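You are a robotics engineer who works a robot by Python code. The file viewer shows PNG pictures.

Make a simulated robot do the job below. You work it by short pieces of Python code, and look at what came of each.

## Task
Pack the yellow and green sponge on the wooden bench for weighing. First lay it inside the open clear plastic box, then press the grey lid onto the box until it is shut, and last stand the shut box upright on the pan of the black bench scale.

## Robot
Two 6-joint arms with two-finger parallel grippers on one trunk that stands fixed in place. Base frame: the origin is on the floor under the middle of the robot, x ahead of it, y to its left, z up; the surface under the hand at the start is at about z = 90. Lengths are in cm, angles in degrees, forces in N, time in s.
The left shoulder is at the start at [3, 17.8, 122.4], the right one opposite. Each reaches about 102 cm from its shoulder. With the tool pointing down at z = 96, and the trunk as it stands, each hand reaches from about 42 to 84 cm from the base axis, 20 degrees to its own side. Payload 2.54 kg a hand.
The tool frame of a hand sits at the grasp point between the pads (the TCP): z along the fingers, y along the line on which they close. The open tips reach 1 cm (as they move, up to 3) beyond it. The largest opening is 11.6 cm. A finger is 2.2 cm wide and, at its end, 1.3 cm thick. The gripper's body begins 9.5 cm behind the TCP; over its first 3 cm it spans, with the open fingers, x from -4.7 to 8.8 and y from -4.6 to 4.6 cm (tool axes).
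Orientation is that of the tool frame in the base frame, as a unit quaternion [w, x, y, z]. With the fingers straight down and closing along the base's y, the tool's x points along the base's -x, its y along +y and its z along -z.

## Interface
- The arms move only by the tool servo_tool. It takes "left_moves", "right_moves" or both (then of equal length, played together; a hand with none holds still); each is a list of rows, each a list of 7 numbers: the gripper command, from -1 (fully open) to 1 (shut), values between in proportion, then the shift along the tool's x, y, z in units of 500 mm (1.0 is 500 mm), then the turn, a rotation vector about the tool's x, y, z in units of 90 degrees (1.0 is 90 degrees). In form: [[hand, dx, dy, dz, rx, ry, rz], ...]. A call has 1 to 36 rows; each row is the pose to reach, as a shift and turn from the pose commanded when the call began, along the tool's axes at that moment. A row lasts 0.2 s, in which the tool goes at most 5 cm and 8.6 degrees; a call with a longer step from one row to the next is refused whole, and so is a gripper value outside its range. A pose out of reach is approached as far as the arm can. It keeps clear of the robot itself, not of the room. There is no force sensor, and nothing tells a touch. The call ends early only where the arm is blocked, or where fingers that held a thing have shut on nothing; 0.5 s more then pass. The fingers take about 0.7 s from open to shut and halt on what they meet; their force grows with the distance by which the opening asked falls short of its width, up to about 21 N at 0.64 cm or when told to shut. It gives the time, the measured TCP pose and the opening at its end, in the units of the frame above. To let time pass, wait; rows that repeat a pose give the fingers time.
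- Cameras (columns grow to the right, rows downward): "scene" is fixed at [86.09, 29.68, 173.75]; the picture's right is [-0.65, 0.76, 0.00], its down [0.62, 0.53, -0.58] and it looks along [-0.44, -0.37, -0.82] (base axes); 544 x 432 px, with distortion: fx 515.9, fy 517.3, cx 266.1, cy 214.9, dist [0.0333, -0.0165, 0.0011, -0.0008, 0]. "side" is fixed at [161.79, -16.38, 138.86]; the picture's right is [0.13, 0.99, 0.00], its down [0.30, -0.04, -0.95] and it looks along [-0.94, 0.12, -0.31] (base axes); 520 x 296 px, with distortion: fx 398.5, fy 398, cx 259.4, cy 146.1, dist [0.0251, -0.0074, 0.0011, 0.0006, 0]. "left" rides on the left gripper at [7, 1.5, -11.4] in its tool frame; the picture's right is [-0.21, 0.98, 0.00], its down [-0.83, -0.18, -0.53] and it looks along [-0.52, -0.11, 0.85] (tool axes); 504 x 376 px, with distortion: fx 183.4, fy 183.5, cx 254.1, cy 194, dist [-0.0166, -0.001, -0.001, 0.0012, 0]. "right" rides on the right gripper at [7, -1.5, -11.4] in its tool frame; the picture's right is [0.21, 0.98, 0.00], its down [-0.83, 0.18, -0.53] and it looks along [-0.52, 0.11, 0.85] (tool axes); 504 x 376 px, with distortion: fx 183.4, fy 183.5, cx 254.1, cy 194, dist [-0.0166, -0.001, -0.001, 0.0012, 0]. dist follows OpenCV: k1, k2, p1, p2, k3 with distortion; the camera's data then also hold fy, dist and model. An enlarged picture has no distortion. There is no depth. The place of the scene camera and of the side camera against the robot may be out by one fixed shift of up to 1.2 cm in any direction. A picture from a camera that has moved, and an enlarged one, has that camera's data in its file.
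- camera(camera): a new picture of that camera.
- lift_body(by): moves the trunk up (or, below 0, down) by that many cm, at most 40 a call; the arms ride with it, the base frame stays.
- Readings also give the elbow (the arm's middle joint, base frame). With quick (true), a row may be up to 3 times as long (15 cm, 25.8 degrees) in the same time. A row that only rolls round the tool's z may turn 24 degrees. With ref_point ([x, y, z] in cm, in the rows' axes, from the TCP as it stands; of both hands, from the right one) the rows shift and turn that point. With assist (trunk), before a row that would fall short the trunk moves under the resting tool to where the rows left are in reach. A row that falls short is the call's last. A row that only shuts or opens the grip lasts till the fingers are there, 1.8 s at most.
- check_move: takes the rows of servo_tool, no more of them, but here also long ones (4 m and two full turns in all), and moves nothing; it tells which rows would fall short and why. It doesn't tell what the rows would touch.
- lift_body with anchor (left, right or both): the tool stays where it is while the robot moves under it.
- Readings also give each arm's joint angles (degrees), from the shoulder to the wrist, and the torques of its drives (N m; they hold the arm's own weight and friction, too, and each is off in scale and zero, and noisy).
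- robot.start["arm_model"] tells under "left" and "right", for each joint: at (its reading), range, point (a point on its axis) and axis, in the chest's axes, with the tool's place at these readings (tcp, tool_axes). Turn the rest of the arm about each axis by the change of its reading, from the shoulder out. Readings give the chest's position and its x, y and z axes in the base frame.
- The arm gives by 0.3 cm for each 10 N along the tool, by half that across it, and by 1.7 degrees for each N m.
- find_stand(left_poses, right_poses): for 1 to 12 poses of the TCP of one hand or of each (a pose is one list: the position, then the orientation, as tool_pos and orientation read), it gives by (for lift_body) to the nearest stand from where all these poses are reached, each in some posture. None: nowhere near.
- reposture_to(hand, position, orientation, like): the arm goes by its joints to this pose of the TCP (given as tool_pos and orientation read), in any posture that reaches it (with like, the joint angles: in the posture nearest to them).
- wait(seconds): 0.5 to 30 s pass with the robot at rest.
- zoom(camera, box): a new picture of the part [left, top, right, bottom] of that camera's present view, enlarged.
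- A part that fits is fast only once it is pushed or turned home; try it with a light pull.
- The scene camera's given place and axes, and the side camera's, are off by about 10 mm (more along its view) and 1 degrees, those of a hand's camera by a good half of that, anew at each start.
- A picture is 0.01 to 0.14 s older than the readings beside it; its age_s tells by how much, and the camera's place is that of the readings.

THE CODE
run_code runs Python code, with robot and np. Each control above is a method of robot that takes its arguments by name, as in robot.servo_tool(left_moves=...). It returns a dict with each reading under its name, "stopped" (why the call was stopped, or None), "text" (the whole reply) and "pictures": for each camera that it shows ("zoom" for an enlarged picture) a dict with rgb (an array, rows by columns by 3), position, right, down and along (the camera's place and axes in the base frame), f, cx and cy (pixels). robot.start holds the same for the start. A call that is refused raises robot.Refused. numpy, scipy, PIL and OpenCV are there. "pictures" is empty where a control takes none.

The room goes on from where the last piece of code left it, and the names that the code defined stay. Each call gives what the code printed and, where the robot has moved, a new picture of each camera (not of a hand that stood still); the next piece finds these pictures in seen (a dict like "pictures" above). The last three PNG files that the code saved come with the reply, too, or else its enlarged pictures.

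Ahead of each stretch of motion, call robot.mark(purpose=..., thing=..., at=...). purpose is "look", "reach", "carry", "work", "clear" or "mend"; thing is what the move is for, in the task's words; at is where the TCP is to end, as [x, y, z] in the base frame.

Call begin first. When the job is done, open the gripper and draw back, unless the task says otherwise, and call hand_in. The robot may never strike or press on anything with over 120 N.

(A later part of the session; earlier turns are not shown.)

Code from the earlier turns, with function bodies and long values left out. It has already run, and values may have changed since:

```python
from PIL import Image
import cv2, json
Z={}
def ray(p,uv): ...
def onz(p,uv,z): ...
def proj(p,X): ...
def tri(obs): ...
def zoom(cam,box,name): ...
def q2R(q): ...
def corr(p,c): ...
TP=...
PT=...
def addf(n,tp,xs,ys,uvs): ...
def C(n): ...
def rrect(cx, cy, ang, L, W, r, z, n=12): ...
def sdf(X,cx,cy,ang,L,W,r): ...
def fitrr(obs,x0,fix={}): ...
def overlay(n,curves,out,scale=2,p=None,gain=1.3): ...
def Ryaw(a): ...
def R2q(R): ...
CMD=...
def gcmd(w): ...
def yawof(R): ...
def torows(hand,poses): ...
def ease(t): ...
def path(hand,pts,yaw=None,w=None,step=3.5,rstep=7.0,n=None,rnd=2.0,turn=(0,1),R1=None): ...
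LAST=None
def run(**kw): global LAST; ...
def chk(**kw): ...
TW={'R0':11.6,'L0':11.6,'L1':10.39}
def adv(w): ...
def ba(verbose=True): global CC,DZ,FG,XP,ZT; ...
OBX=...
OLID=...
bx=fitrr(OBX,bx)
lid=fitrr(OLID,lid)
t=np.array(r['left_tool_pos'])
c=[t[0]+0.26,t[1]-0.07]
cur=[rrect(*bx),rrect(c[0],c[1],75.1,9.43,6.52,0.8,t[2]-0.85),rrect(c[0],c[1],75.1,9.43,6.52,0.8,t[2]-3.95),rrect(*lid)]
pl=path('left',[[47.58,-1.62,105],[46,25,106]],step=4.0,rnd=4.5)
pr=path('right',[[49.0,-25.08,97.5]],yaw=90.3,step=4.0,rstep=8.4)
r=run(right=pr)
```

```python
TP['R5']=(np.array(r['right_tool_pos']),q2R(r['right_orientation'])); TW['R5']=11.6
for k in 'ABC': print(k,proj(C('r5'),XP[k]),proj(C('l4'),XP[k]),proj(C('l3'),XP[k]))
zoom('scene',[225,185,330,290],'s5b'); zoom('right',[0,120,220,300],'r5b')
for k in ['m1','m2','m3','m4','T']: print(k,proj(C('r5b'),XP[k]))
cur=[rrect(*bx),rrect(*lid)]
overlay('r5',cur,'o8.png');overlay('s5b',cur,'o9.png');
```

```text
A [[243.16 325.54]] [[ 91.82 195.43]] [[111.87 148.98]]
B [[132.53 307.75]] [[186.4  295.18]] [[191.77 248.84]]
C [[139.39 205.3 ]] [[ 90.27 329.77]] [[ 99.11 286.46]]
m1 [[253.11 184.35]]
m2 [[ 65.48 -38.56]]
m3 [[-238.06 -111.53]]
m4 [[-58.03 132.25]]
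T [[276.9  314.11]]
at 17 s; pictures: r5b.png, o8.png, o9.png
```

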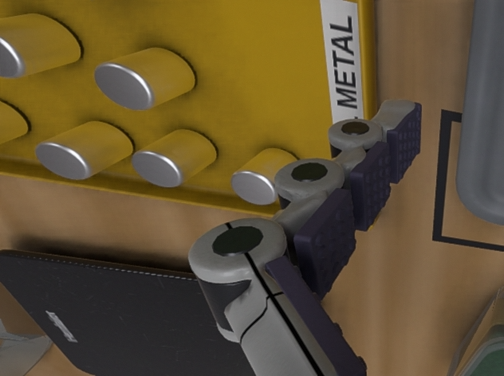

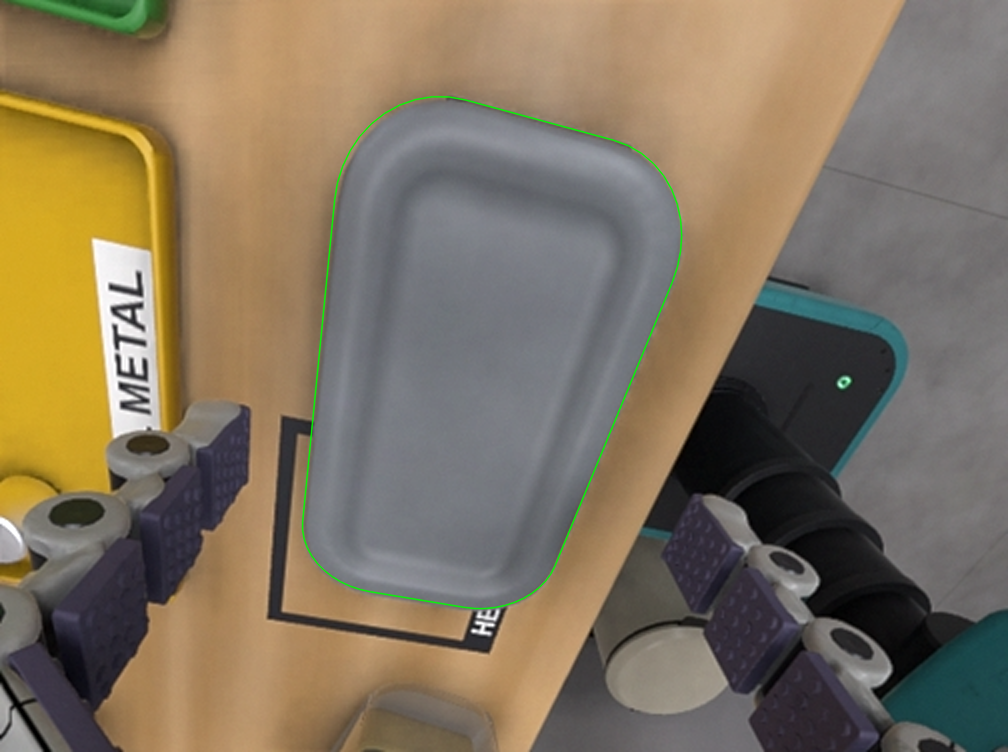

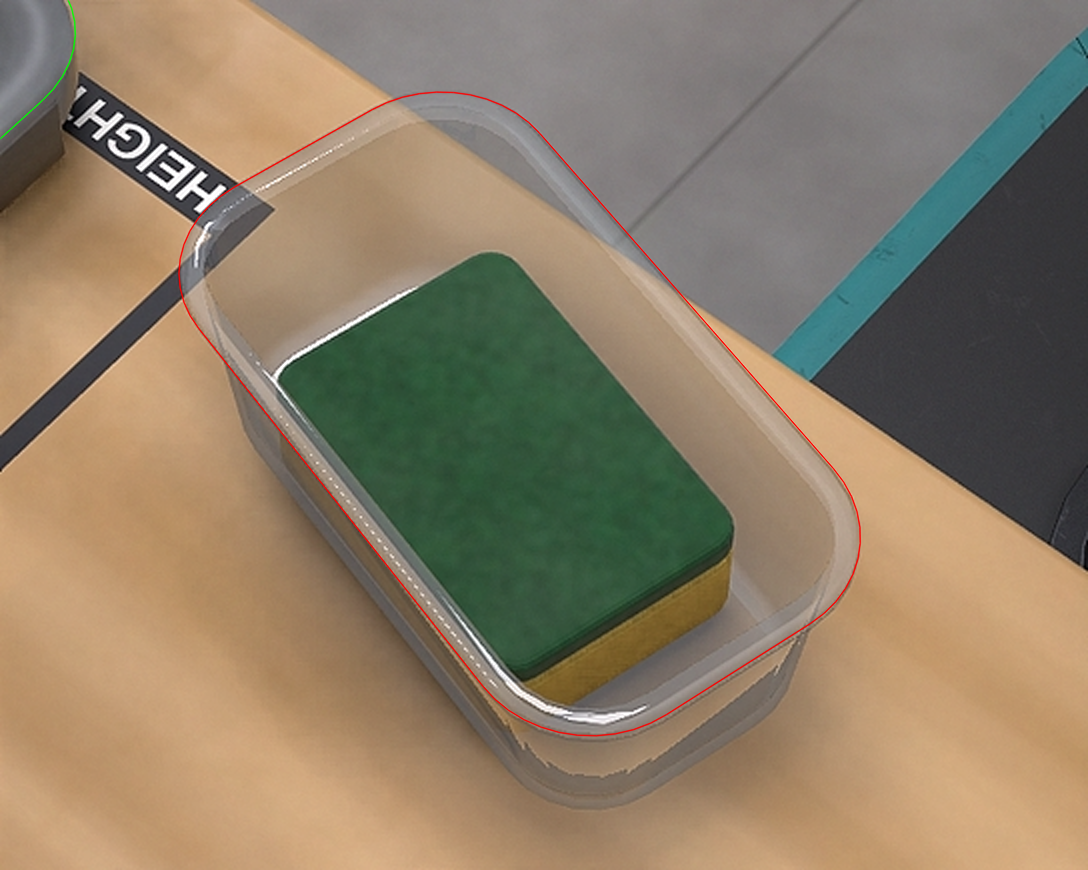

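```python
for k,uv in {'A':(245,326),'B':(134,309),'C':(141,208)}.items(): PT[k].append(('r5',uv))
PT['m1'].append(('r5b',(254,188))); PT['B'].append(('r5b',(433,240))); PT['C'].append(('r5b',(441,110)))
PT['A'].append(('l4',(89,193))); PT['B'].append(('l4',(185,294))); PT['A'].append(('l3',(109,145)))
addf('s5','R5',-1,-1,[(128,229),(136,252),(144,276)]); addf('s5','R5',-1,1,[(293,96),(297,122),(300,146)])
ba()
OLID['r5']=[(166,110),(160,170),(154,235),(158,282),(200,299),(235,304),(268,296),(290,252),(315,190),(335,140),(340,110),(328,82),(212,50),(183,67)]
OBX['l3']=[(93,130),(104,106),(150,88),(230,71),(310,53),(365,44),(395,63),(404,100),(403,140)]
OBX['l4']=[(48,190),(65,162),(100,146),(350,94),(400,87),(440,100),(454,140),(450,190),(300,291),(340,284),(200,305)]
bx=fitrr(OBX,bx); lid=fitrr(OLID,lid)
robot.mark(purpose='reach',thing='grey lid',at=[lid[0],lid[1],92.6])
pr=path('right',[[lid[0]+0.13,lid[1]+0.08,92.45]],yaw=lid[2],n=4)
pr+=[(pr[-1][0],pr[-1][1],gcmd(8.6))]
r=run(right=pr)
zoom('right',[110,10,450,290],'r6'); zoom('side',[145,150,235,205],'d6'); zoom('scene',[125,115,245,235],'s6');
```

```text
cost 48.82146724811986 332
scene [ 0.3   0.   -0.79 -0.66 -0.21  0.44] [0.1  0.2  0.27 0.06 0.07 0.05]
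side [ 0.77  0.25  0.79  0.52 -0.7  -0.36] [0.22 0.39 0.14 0.13 0.11 0.04]
left [ 0.13 -0.08  0.53 -0.34 -0.42 -0.85] [0.03 0.17 0.27 0.08 0.05 0.07]
right [-0.57 -0.3  -0.89  0.53  0.05 -0.19] [0.04 0.17 0.27 0.08 0.06 0.07]
FG [ 1.2   7.17  7.13  7.07 -6.64 -4.25 -1.86] ZT 90.20179942043838 0.32085800537613945 {'R0': np.float64(-0.0), 'L0': np.float64(0.0), 'L1': np.float64(0.02), 'L3': np.float64(-0.0), 'L4': np.float64(-0.0), 'R5': np.float64(0.0)}
   A l3 [1.56 2.51]
   m1 s_tray [-0.22 -2.05]
   m2 s_tray [-0.2  -2.08]
   fR01-1 s_rh [2.08 2.07]
   fR021 r_f2 [0.66 2.75]
   fL00-1 l_f1 [ 0.08 -3.26]
   fL01-1 l_f1 [-0.07 -2.04]
   fL001 l_f2 [ 0.25 -2.03]
   fL021 l_f2 [2.82 1.35]
   fL10-1 l1_box [-2.31  2.81]
   fL11-1 l1_box [-2.61  1.08]
   fL121 l1_sp [-1.14  3.54]
fit [47.69 -1.5  75.06 16.26  9.2   2.71 96.  ] rms 0.098
fit [ 48.88 -25.06  90.46  16.76   9.75   2.91  92.7 ] rms 0.068
stopped None t 18.2
right cmd [ 49.01 -24.98  92.45] pos [48.79, -24.98, 92.6] yaw 90.32 zaxis [-0.0, 0.0028, -1.0] w 9.73 
  q [9.0, 43.7, 0.0, 159.0, 0.2, 90.0, -99.2] tau [0.06, -21.76, -0.9, -6.96, 0.13, -0.09, -0.02] chest [0.33, 0.02, 122.22]
at 18 s; pictures: scene, right, side, r6.png, d6.png, s6.png
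```

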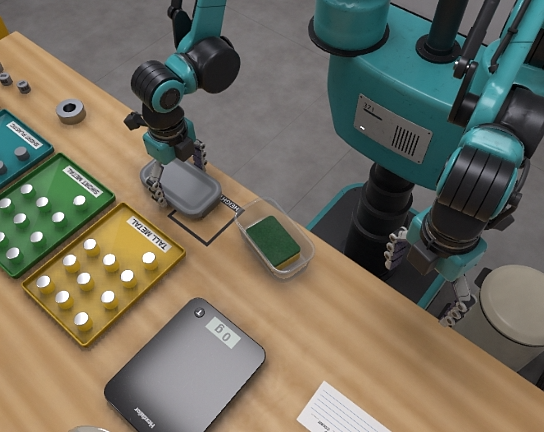

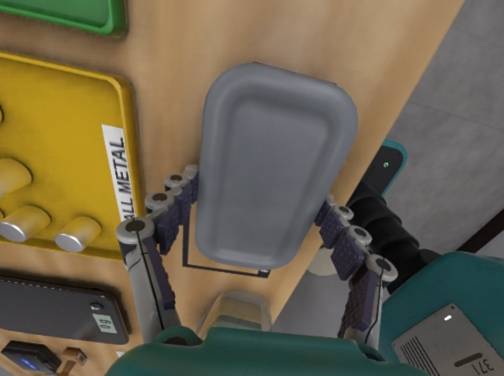

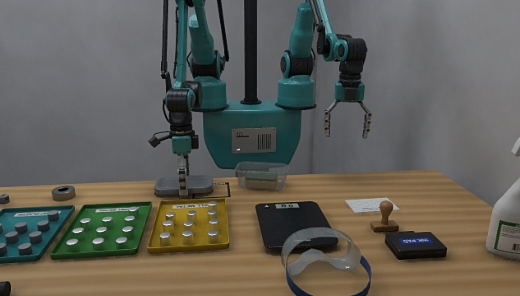

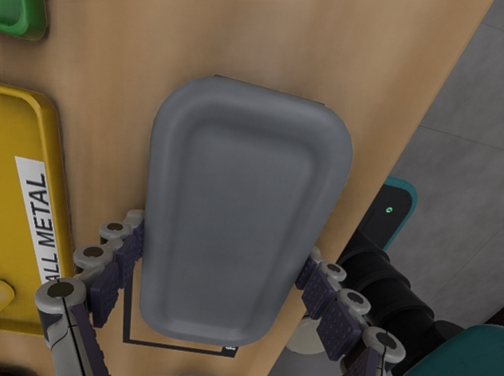

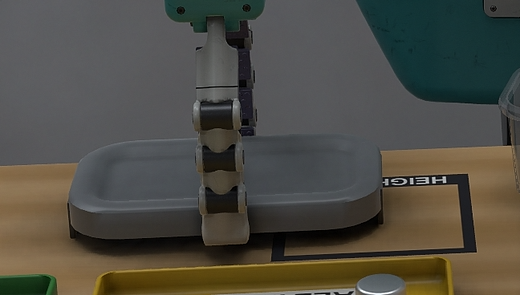

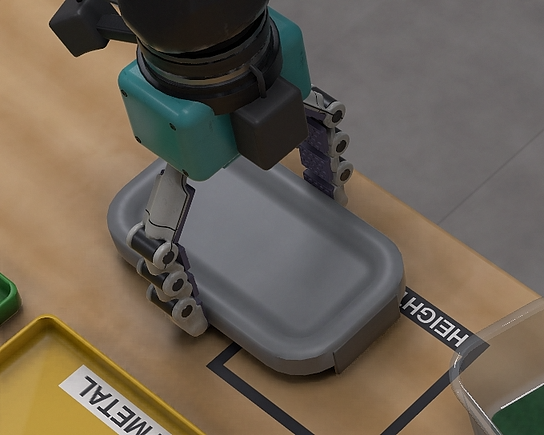

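```python
robot.mark(purpose='carry',thing='grey lid',at=[47.75,-1.45,97.5])
pr=path('right',[[49.0,-24.98,101.3],[47.9,-1.42,101.3],[47.9,-1.42,99.3]],yaw=75.15,step=3.5,rnd=5,turn=(0.15,0.9))
chk(right=pr)
r=run(right=pr)
zoom('right',[110,10,450,290],'r7'); zoom('side',[220,140,305,195],'d7'); zoom('scene',[220,175,330,290],'s7');
```

```text
every row is in reach
stopped None t 21.9
right cmd [47.9  -1.42 99.3 ] pos [47.95, -1.59, 99.39] yaw 75.05 zaxis [-0.0012, 0.0016, -1.0] w 9.73 
  q [-19.9, 34.1, 0.0, 147.3, 0.0, 89.9, -55.2] tau [0.4, -20.65, -1.03, -8.94, 0.11, 0.02, -0.01] chest [0.25, 0.04, 122.3]
at 22 s; pictures: scene, right, side, r7.png, d7.png, s7.png
```

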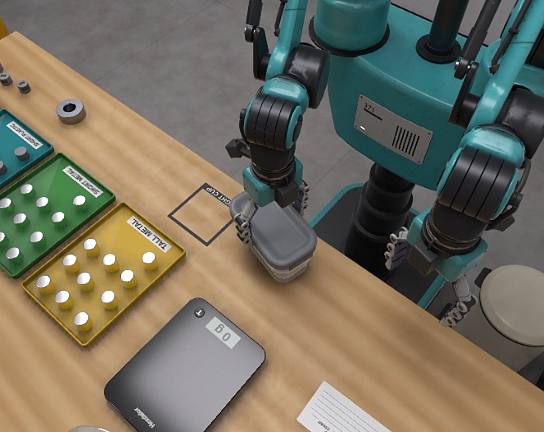

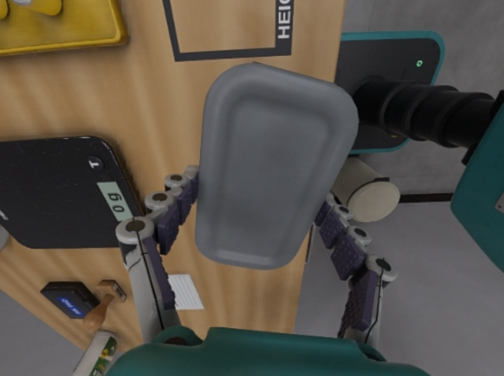

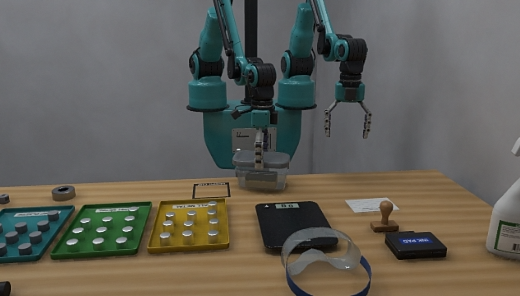

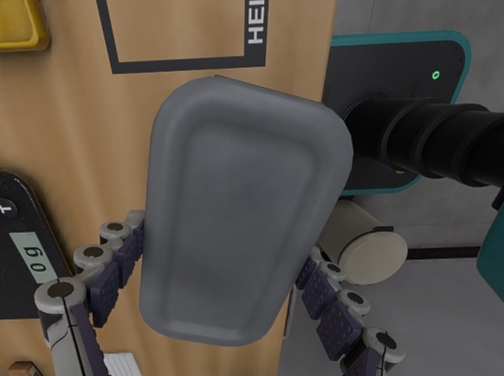

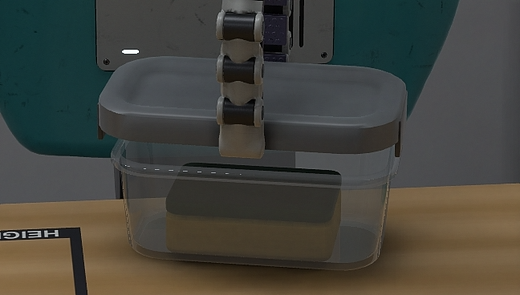

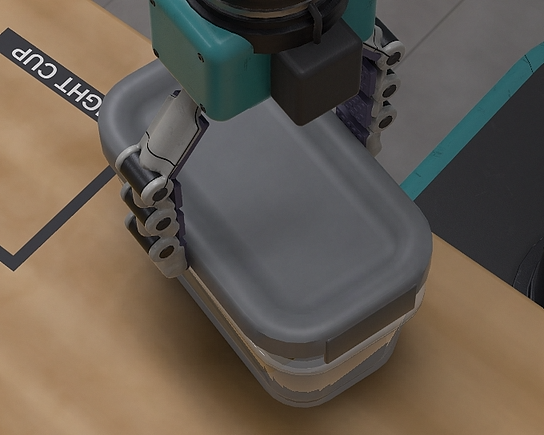

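```python
zoom('left',[40,150,190,270],'l7')
t=np.array(r['right_tool_pos']); 
bx2=fitrr({k:OBX[k] for k in['s_box','d_box']},bx)
lid2=fitrr({k:OLID[k] for k in['s_lid','d_lid']},lid,fix={3:16.76,4:9.75,5:2.91})
cur=[rrect(*bx2),rrect(bx2[0],bx2[1],bx2[2],*lid[3:6],t[2]+0.1),rrect(bx2[0],bx2[1],bx2[2],*lid[3:6],t[2]-1.5)]
overlay('l7',cur,'o10.png');overlay('s7',cur,'o11.png');overlay('d7',cur,'o12.png',gain=2,scale=3);
for k in ['A','B','T','D1']: print(k,proj(C('r7'),XP[k]))
```

```text
fit [47.84 -1.39 74.82 16.41  9.13  2.84 96.22] rms 0.038
fit [ 48.91 -25.01  89.57  16.76   9.75   2.91  92.77] rms 0.036
A [[265.79  60.75]]
B [[112.18  69.67]]
T [[  4.76 205.  ]]
D1 [[ 33.8  229.66]]
at 22 s; pictures: o10.png, o11.png, o12.png
```

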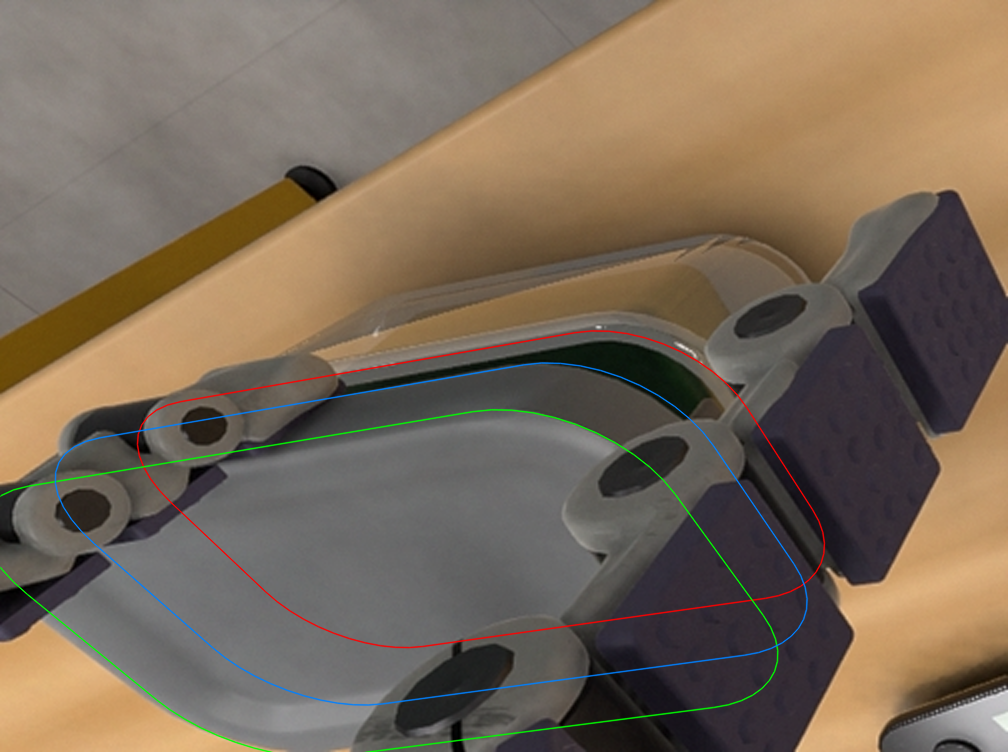

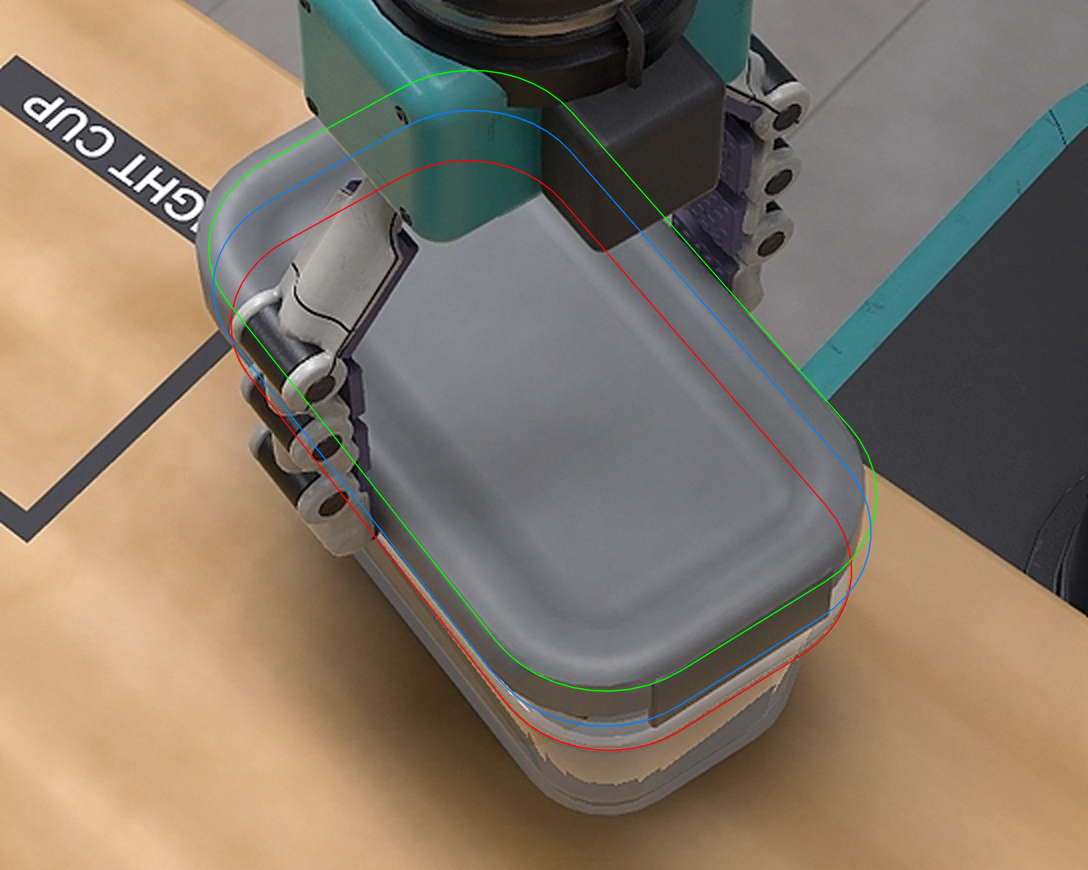

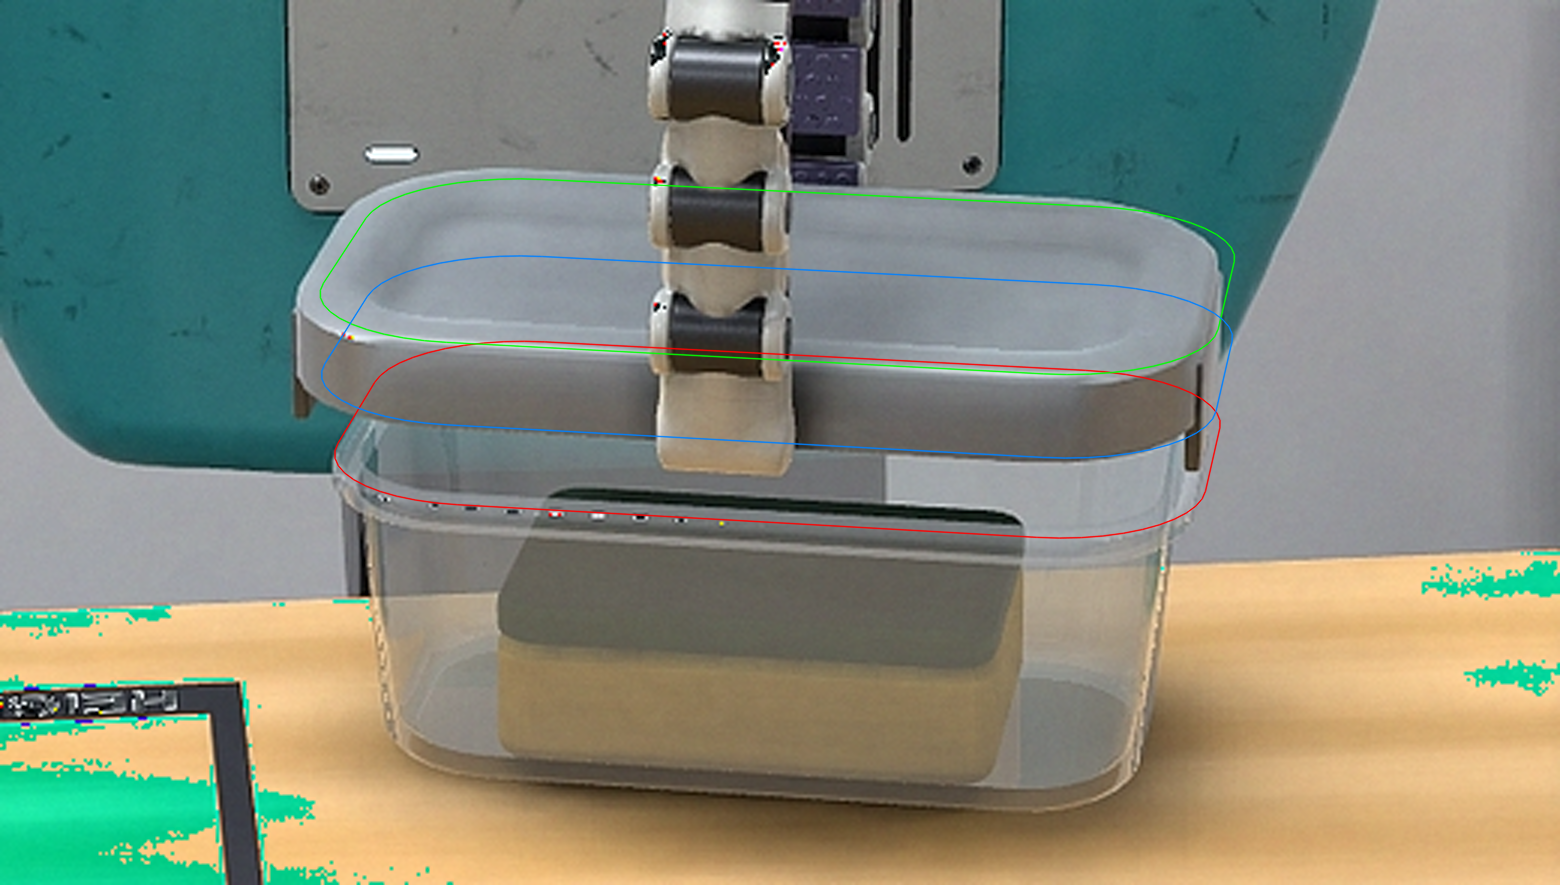

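```python
robot.mark(purpose='carry',thing='grey lid',at=[47.85,-1.22,98.4])
R=Ryaw(75.05); g=CMD['right'][2]
pr=[(np.array([47.82,-1.05,99.1]),R,g),(np.array([47.82,-1.05,98.75]),R,g),(np.array([47.82,-1.05,98.3]),R,g)]
r=run(right=pr)
zoom('left',[40,150,190,270],'l8'); zoom('side',[220,140,305,195],'d8'); zoom('scene',[220,175,330,290],'s8');
t=np.array(r['right_tool_pos'])
cur=[rrect(*bx2),rrect(bx2[0],bx2[1],bx2[2],*lid[3:6],t[2]+0.1),rrect(bx2[0],bx2[1],bx2[2],*lid[3:6],t[2]-1.5)]
overlay('l8',cur,'o13.png');overlay('s8',cur,'o14.png');overlay('d8',cur,'o15.png',gain=1.9,scale=3);
```

```text
stopped None t 22.9
right cmd [47.82 -1.05 98.3 ] pos [47.76, -1.17, 98.52] yaw 75.21 zaxis [-0.0007, -0.0056, -1.0] w 9.73 
  q [-20.8, 35.4, 0.0, 148.6, -0.4, 90.1, -54.4] tau [-0.93, -20.11, -1.64, -8.9, 0.38, -0.02, -0.13] chest [0.24, 0.04, 122.31]
at 23 s; pictures: scene, right, side, o13.png, o14.png, o15.png
```

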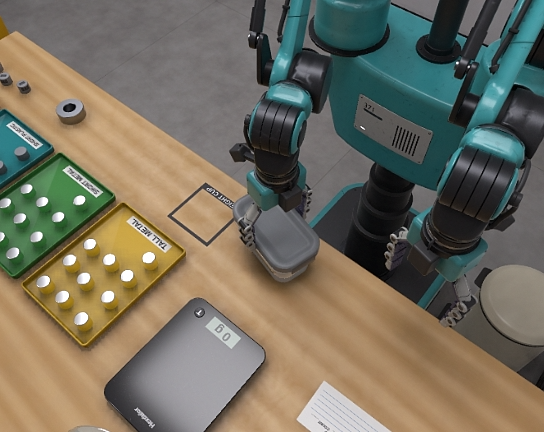

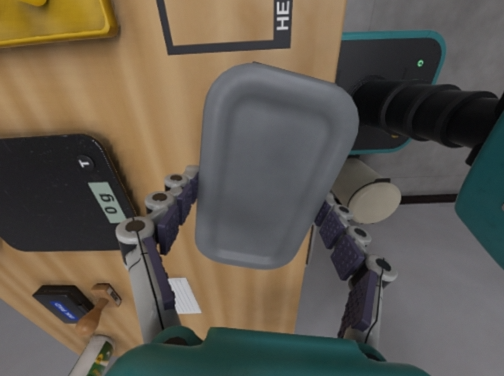

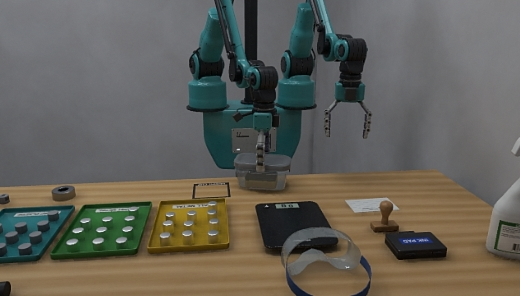

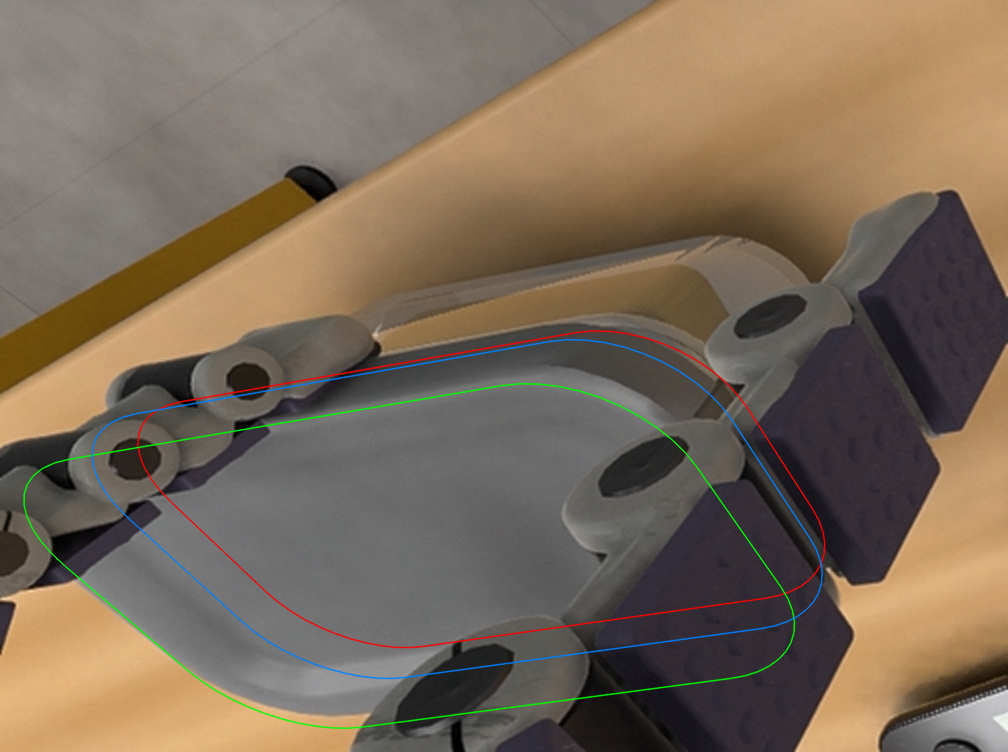

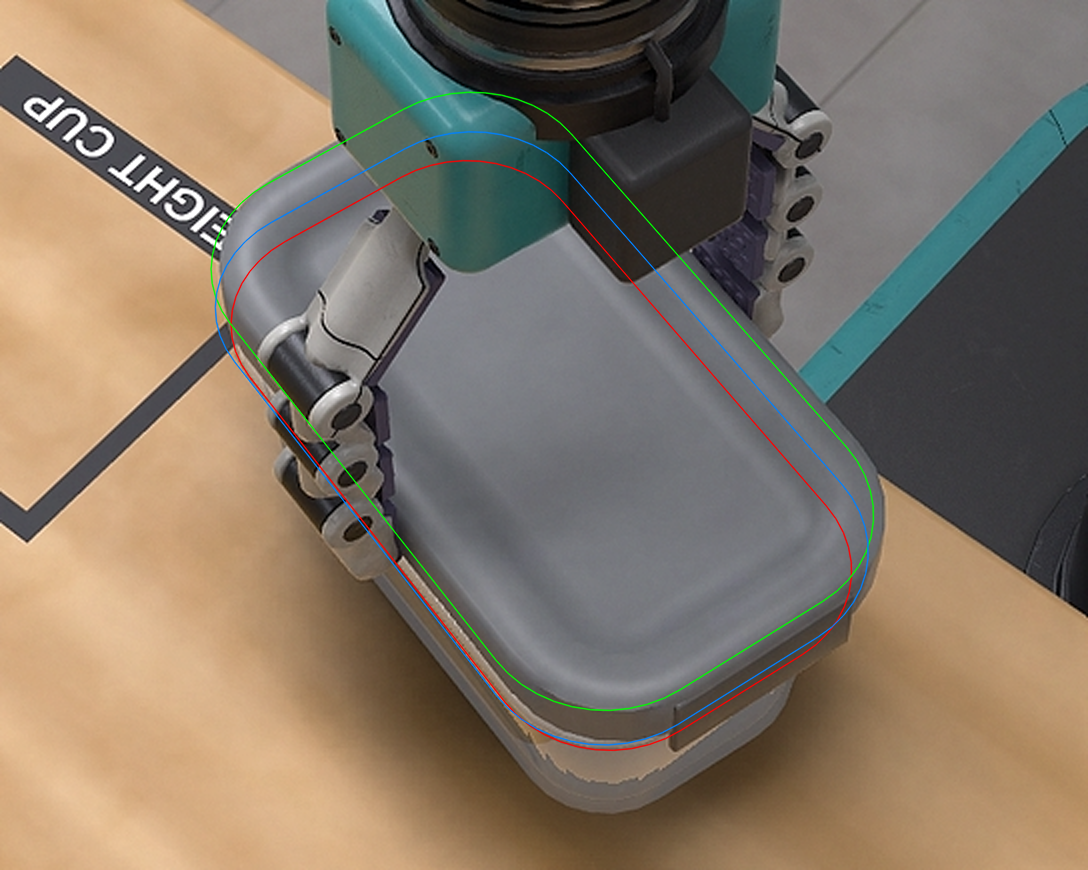

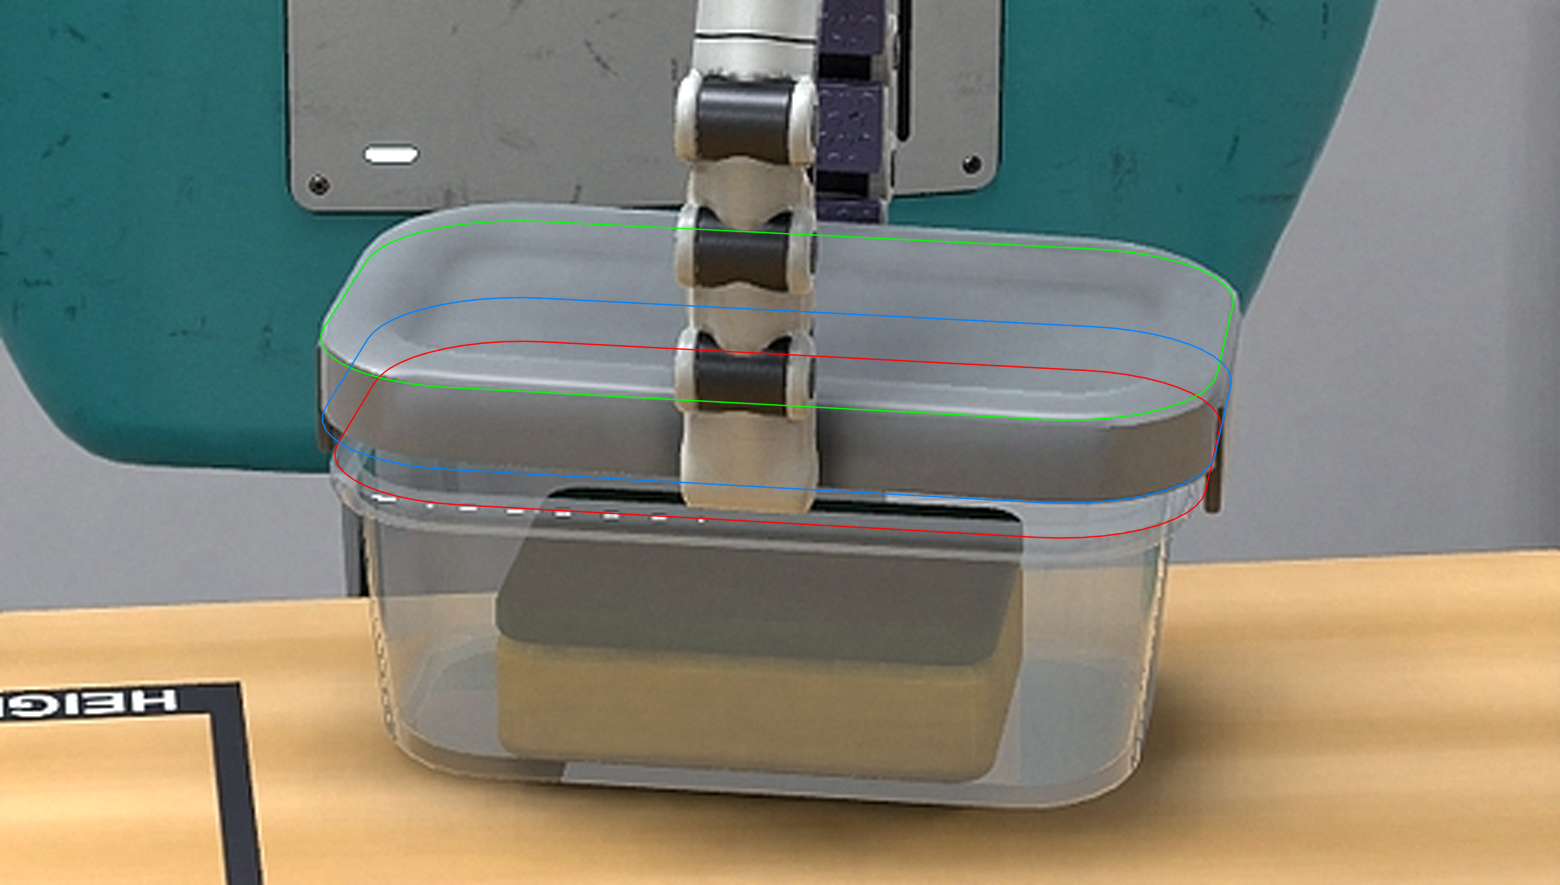

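```python
def crop(n,b,s=8,gain=2.2):
    im=Z[n]['rgb'][b[1]:b[3],b[0]:b[2]].astype(float)
    return cv2.resize(np.clip(im*gain,0,255).astype(np.uint8),None,fx=s,fy=s,interpolation=cv2.INTER_CUBIC)
Image.fromarray(np.vstack([np.hstack([crop(n,[85,110,165,185]),crop(n,[345,110,425,185])]) for n in['d7','d8']])).save('c1.png')
Image.fromarray(np.vstack([crop(n,[230,250,450,420],4,1.6) for n in['s7','s8']])).save('c2.png')
```

```text
at 23 s; pictures: c1.png, c2.png
```

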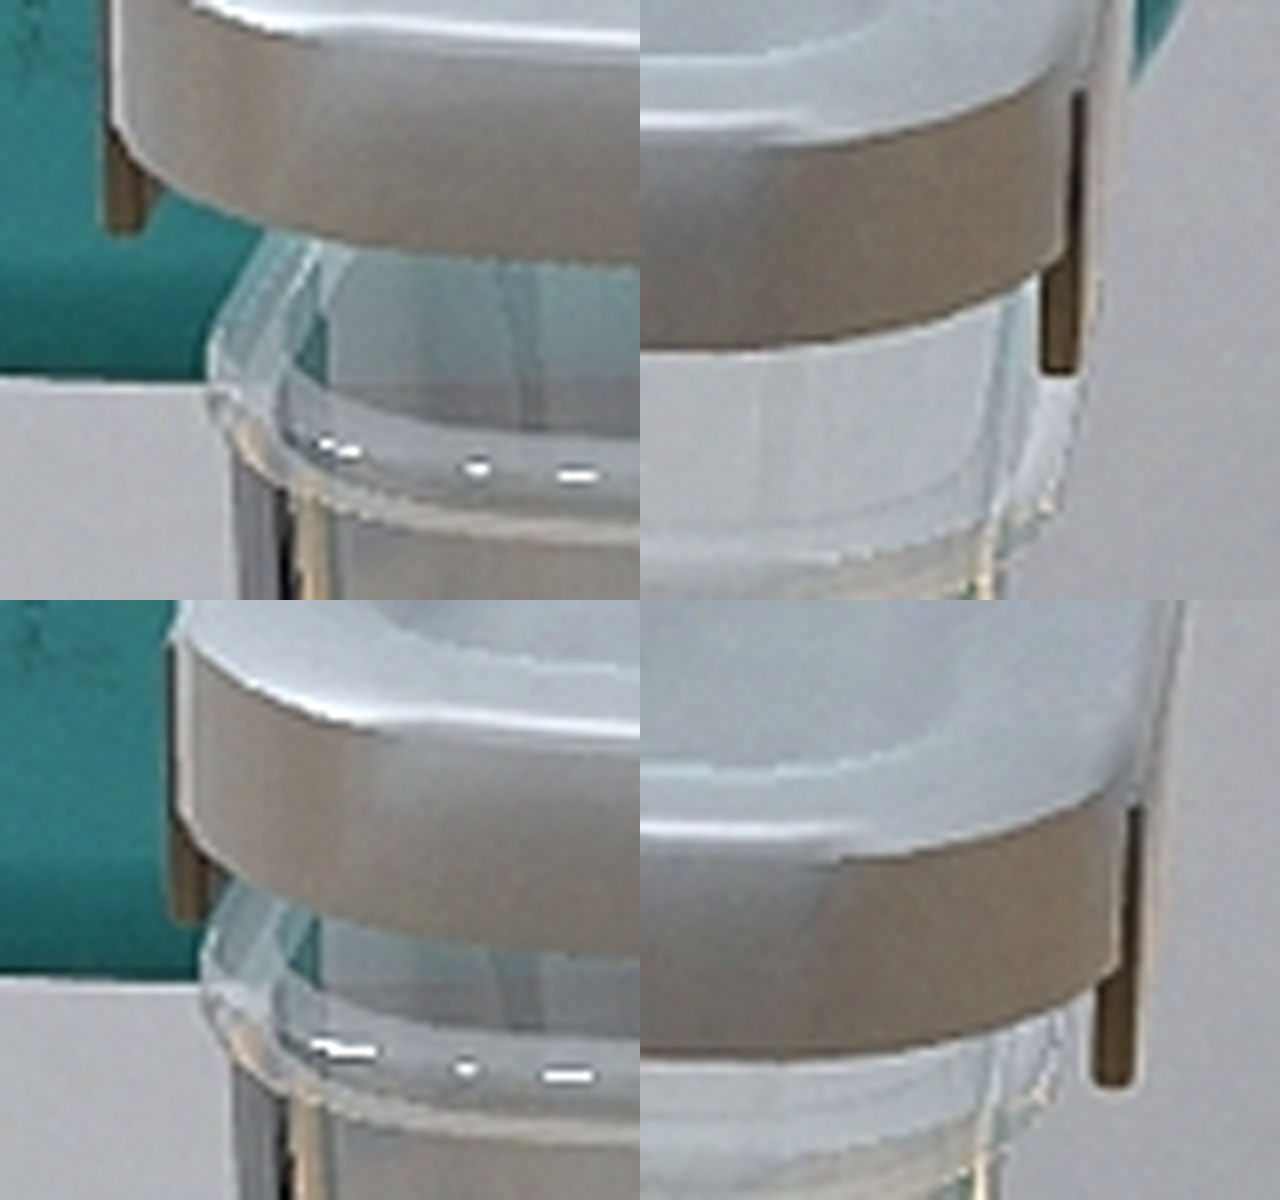

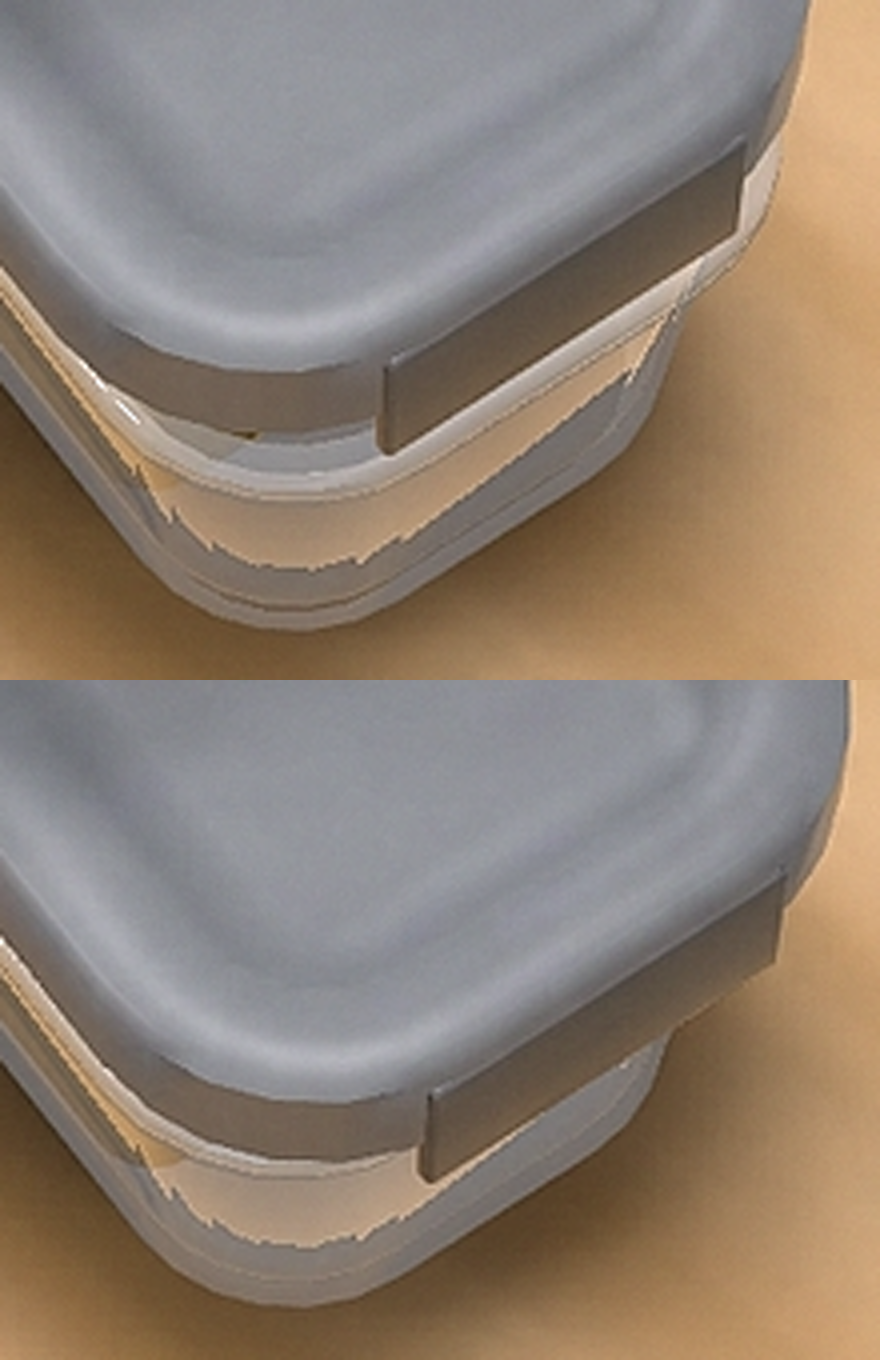

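```python
robot.mark(purpose='carry',thing='grey lid',at=[47.92,-1.35,98.0])
pr=[(np.array([47.98,-1.21,98.55]),R,g),(np.array([47.98,-1.21,98.45]),R,g),(np.array([47.98,-1.21,98.2]),R,g),(np.array([47.98,-1.21,97.95]),R,g)]
r=run(right=pr)
def look(k):
    zoom('left',[40,150,190,270],f'l{k}'); zoom('side',[220,140,305,195],f'd{k}'); zoom('scene',[220,175,330,290],f's{k}')
    t=np.array(LAST['right_tool_pos'])
    cur=[rrect(*bx2),rrect(bx2[0],bx2[1],bx2[2],*lid[3:6],t[2]+0.1),rrect(bx2[0],bx2[1],bx2[2],*lid[3:6],t[2]-1.5)]
    overlay(f'l{k}',cur,f'ol{k}.png');overlay(f's{k}',cur,f'os{k}.png');overlay(f'd{k}',cur,f'od{k}.png',gain=1.9,scale=3)
look(9)
```

```text
stopped None t 24.0
right cmd [47.98 -1.21 97.95] pos [47.79, -1.24, 98.12] yaw 75.21 zaxis [-0.0028, 0.0004, -1.0] w 9.73 
  q [-20.3, 36.2, 0.0, 149.2, 0.0, 89.9, -54.8] tau [-0.35, -20.05, -1.27, -8.28, 0.07, 0.05, 0.01] chest [0.27, 0.05, 122.3]
at 24 s; pictures: scene, right, side, ol9.png, os9.png, od9.png
```

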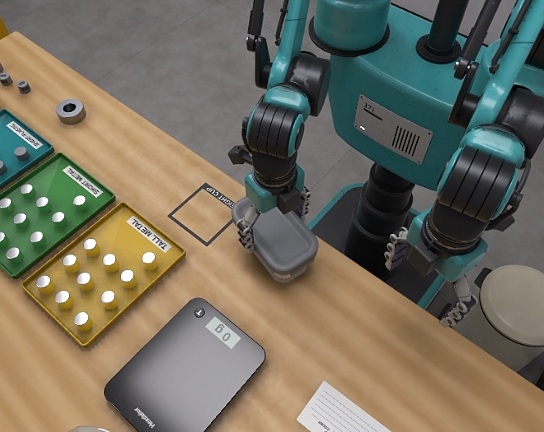

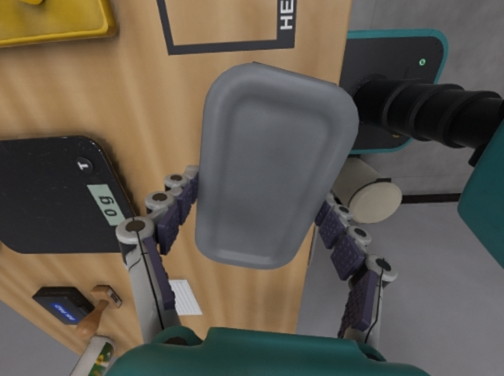

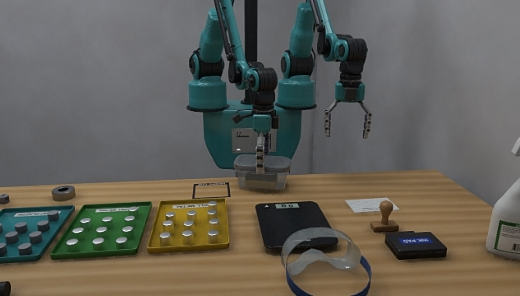

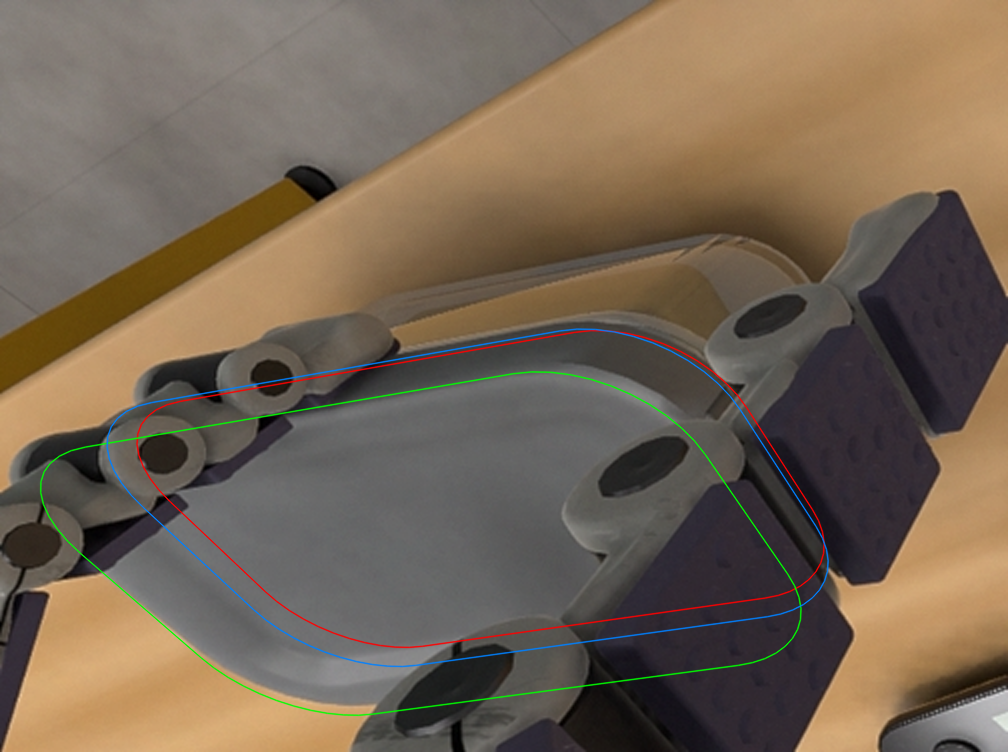

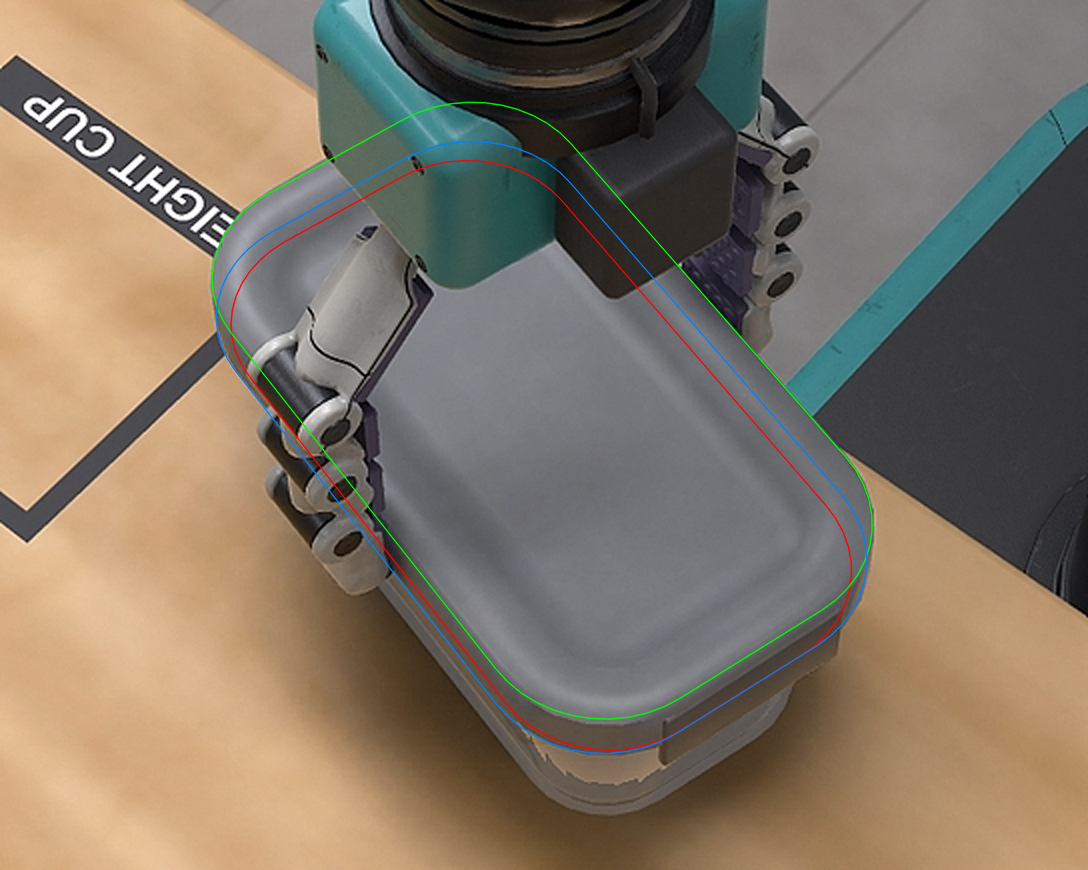

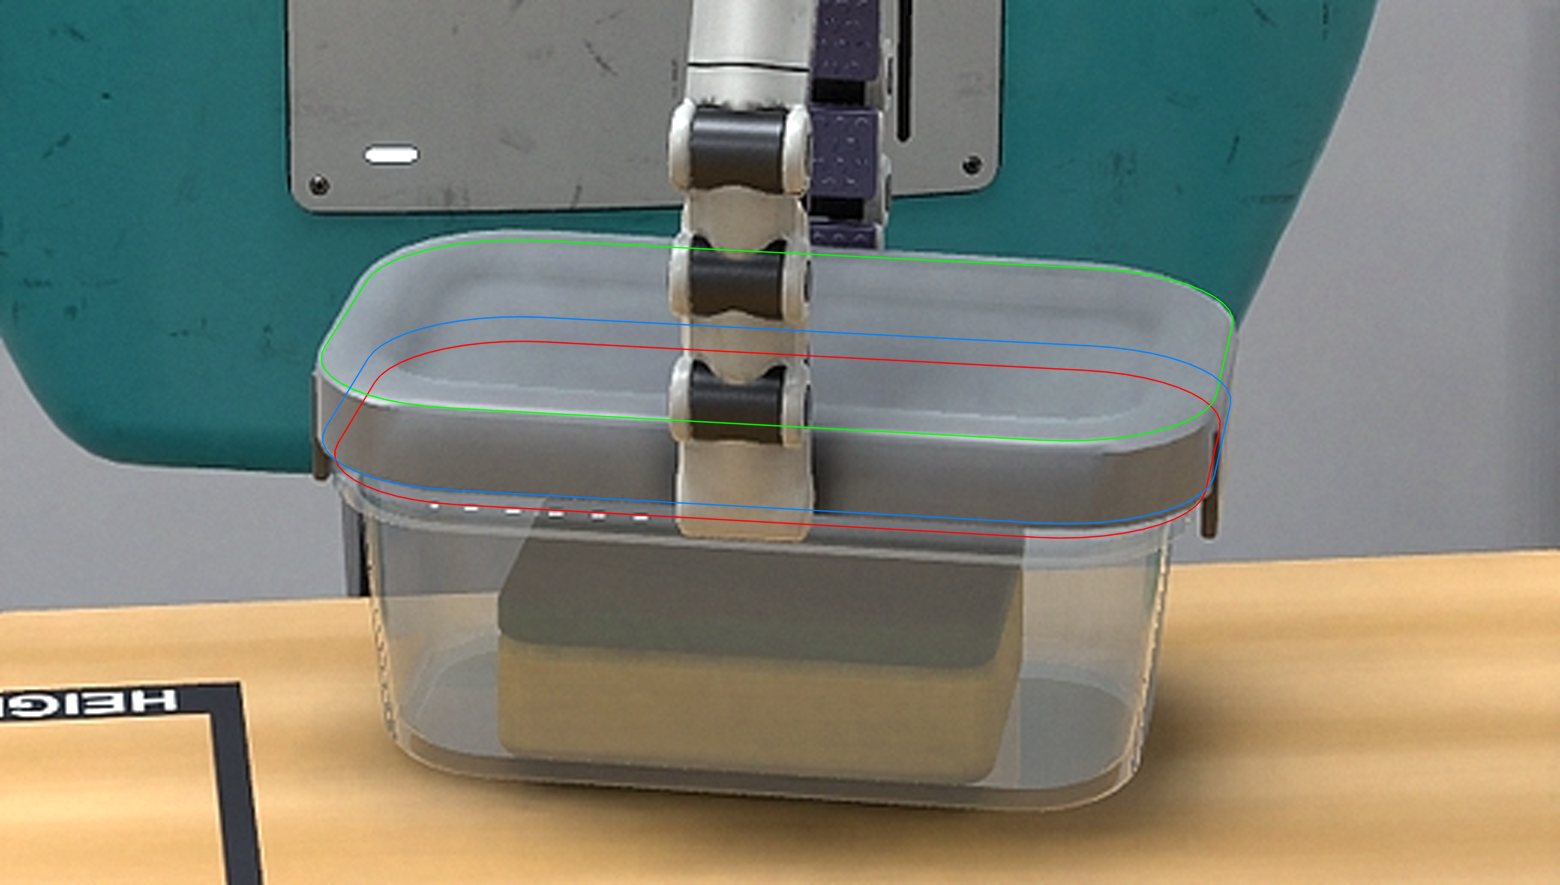

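```python
robot.mark(purpose='work',thing='grey lid',at=[47.8,-1.25,96.6])
pr=[(np.array([47.98,-1.21,z]),R,g) for z in (97.6,97.25,96.9,96.6)]
r=run(right=pr)
look(10)
```

```text
stopped None t 25.0
right cmd [47.98 -1.21 96.6 ] pos [47.97, -1.09, 97.07] yaw 75.30 zaxis [0.0068, -0.0023, -1.0] w 9.75 
  q [-20.5, 37.6, 0.0, 151.0, -0.3, 89.5, -54.7] tau [-0.09, -17.88, -1.65, -5.85, 0.09, 0.31, -0.09] chest [0.28, 0.13, 122.33]
at 25 s; pictures: scene, right, side, ol10.png, os10.png, od10.png
```

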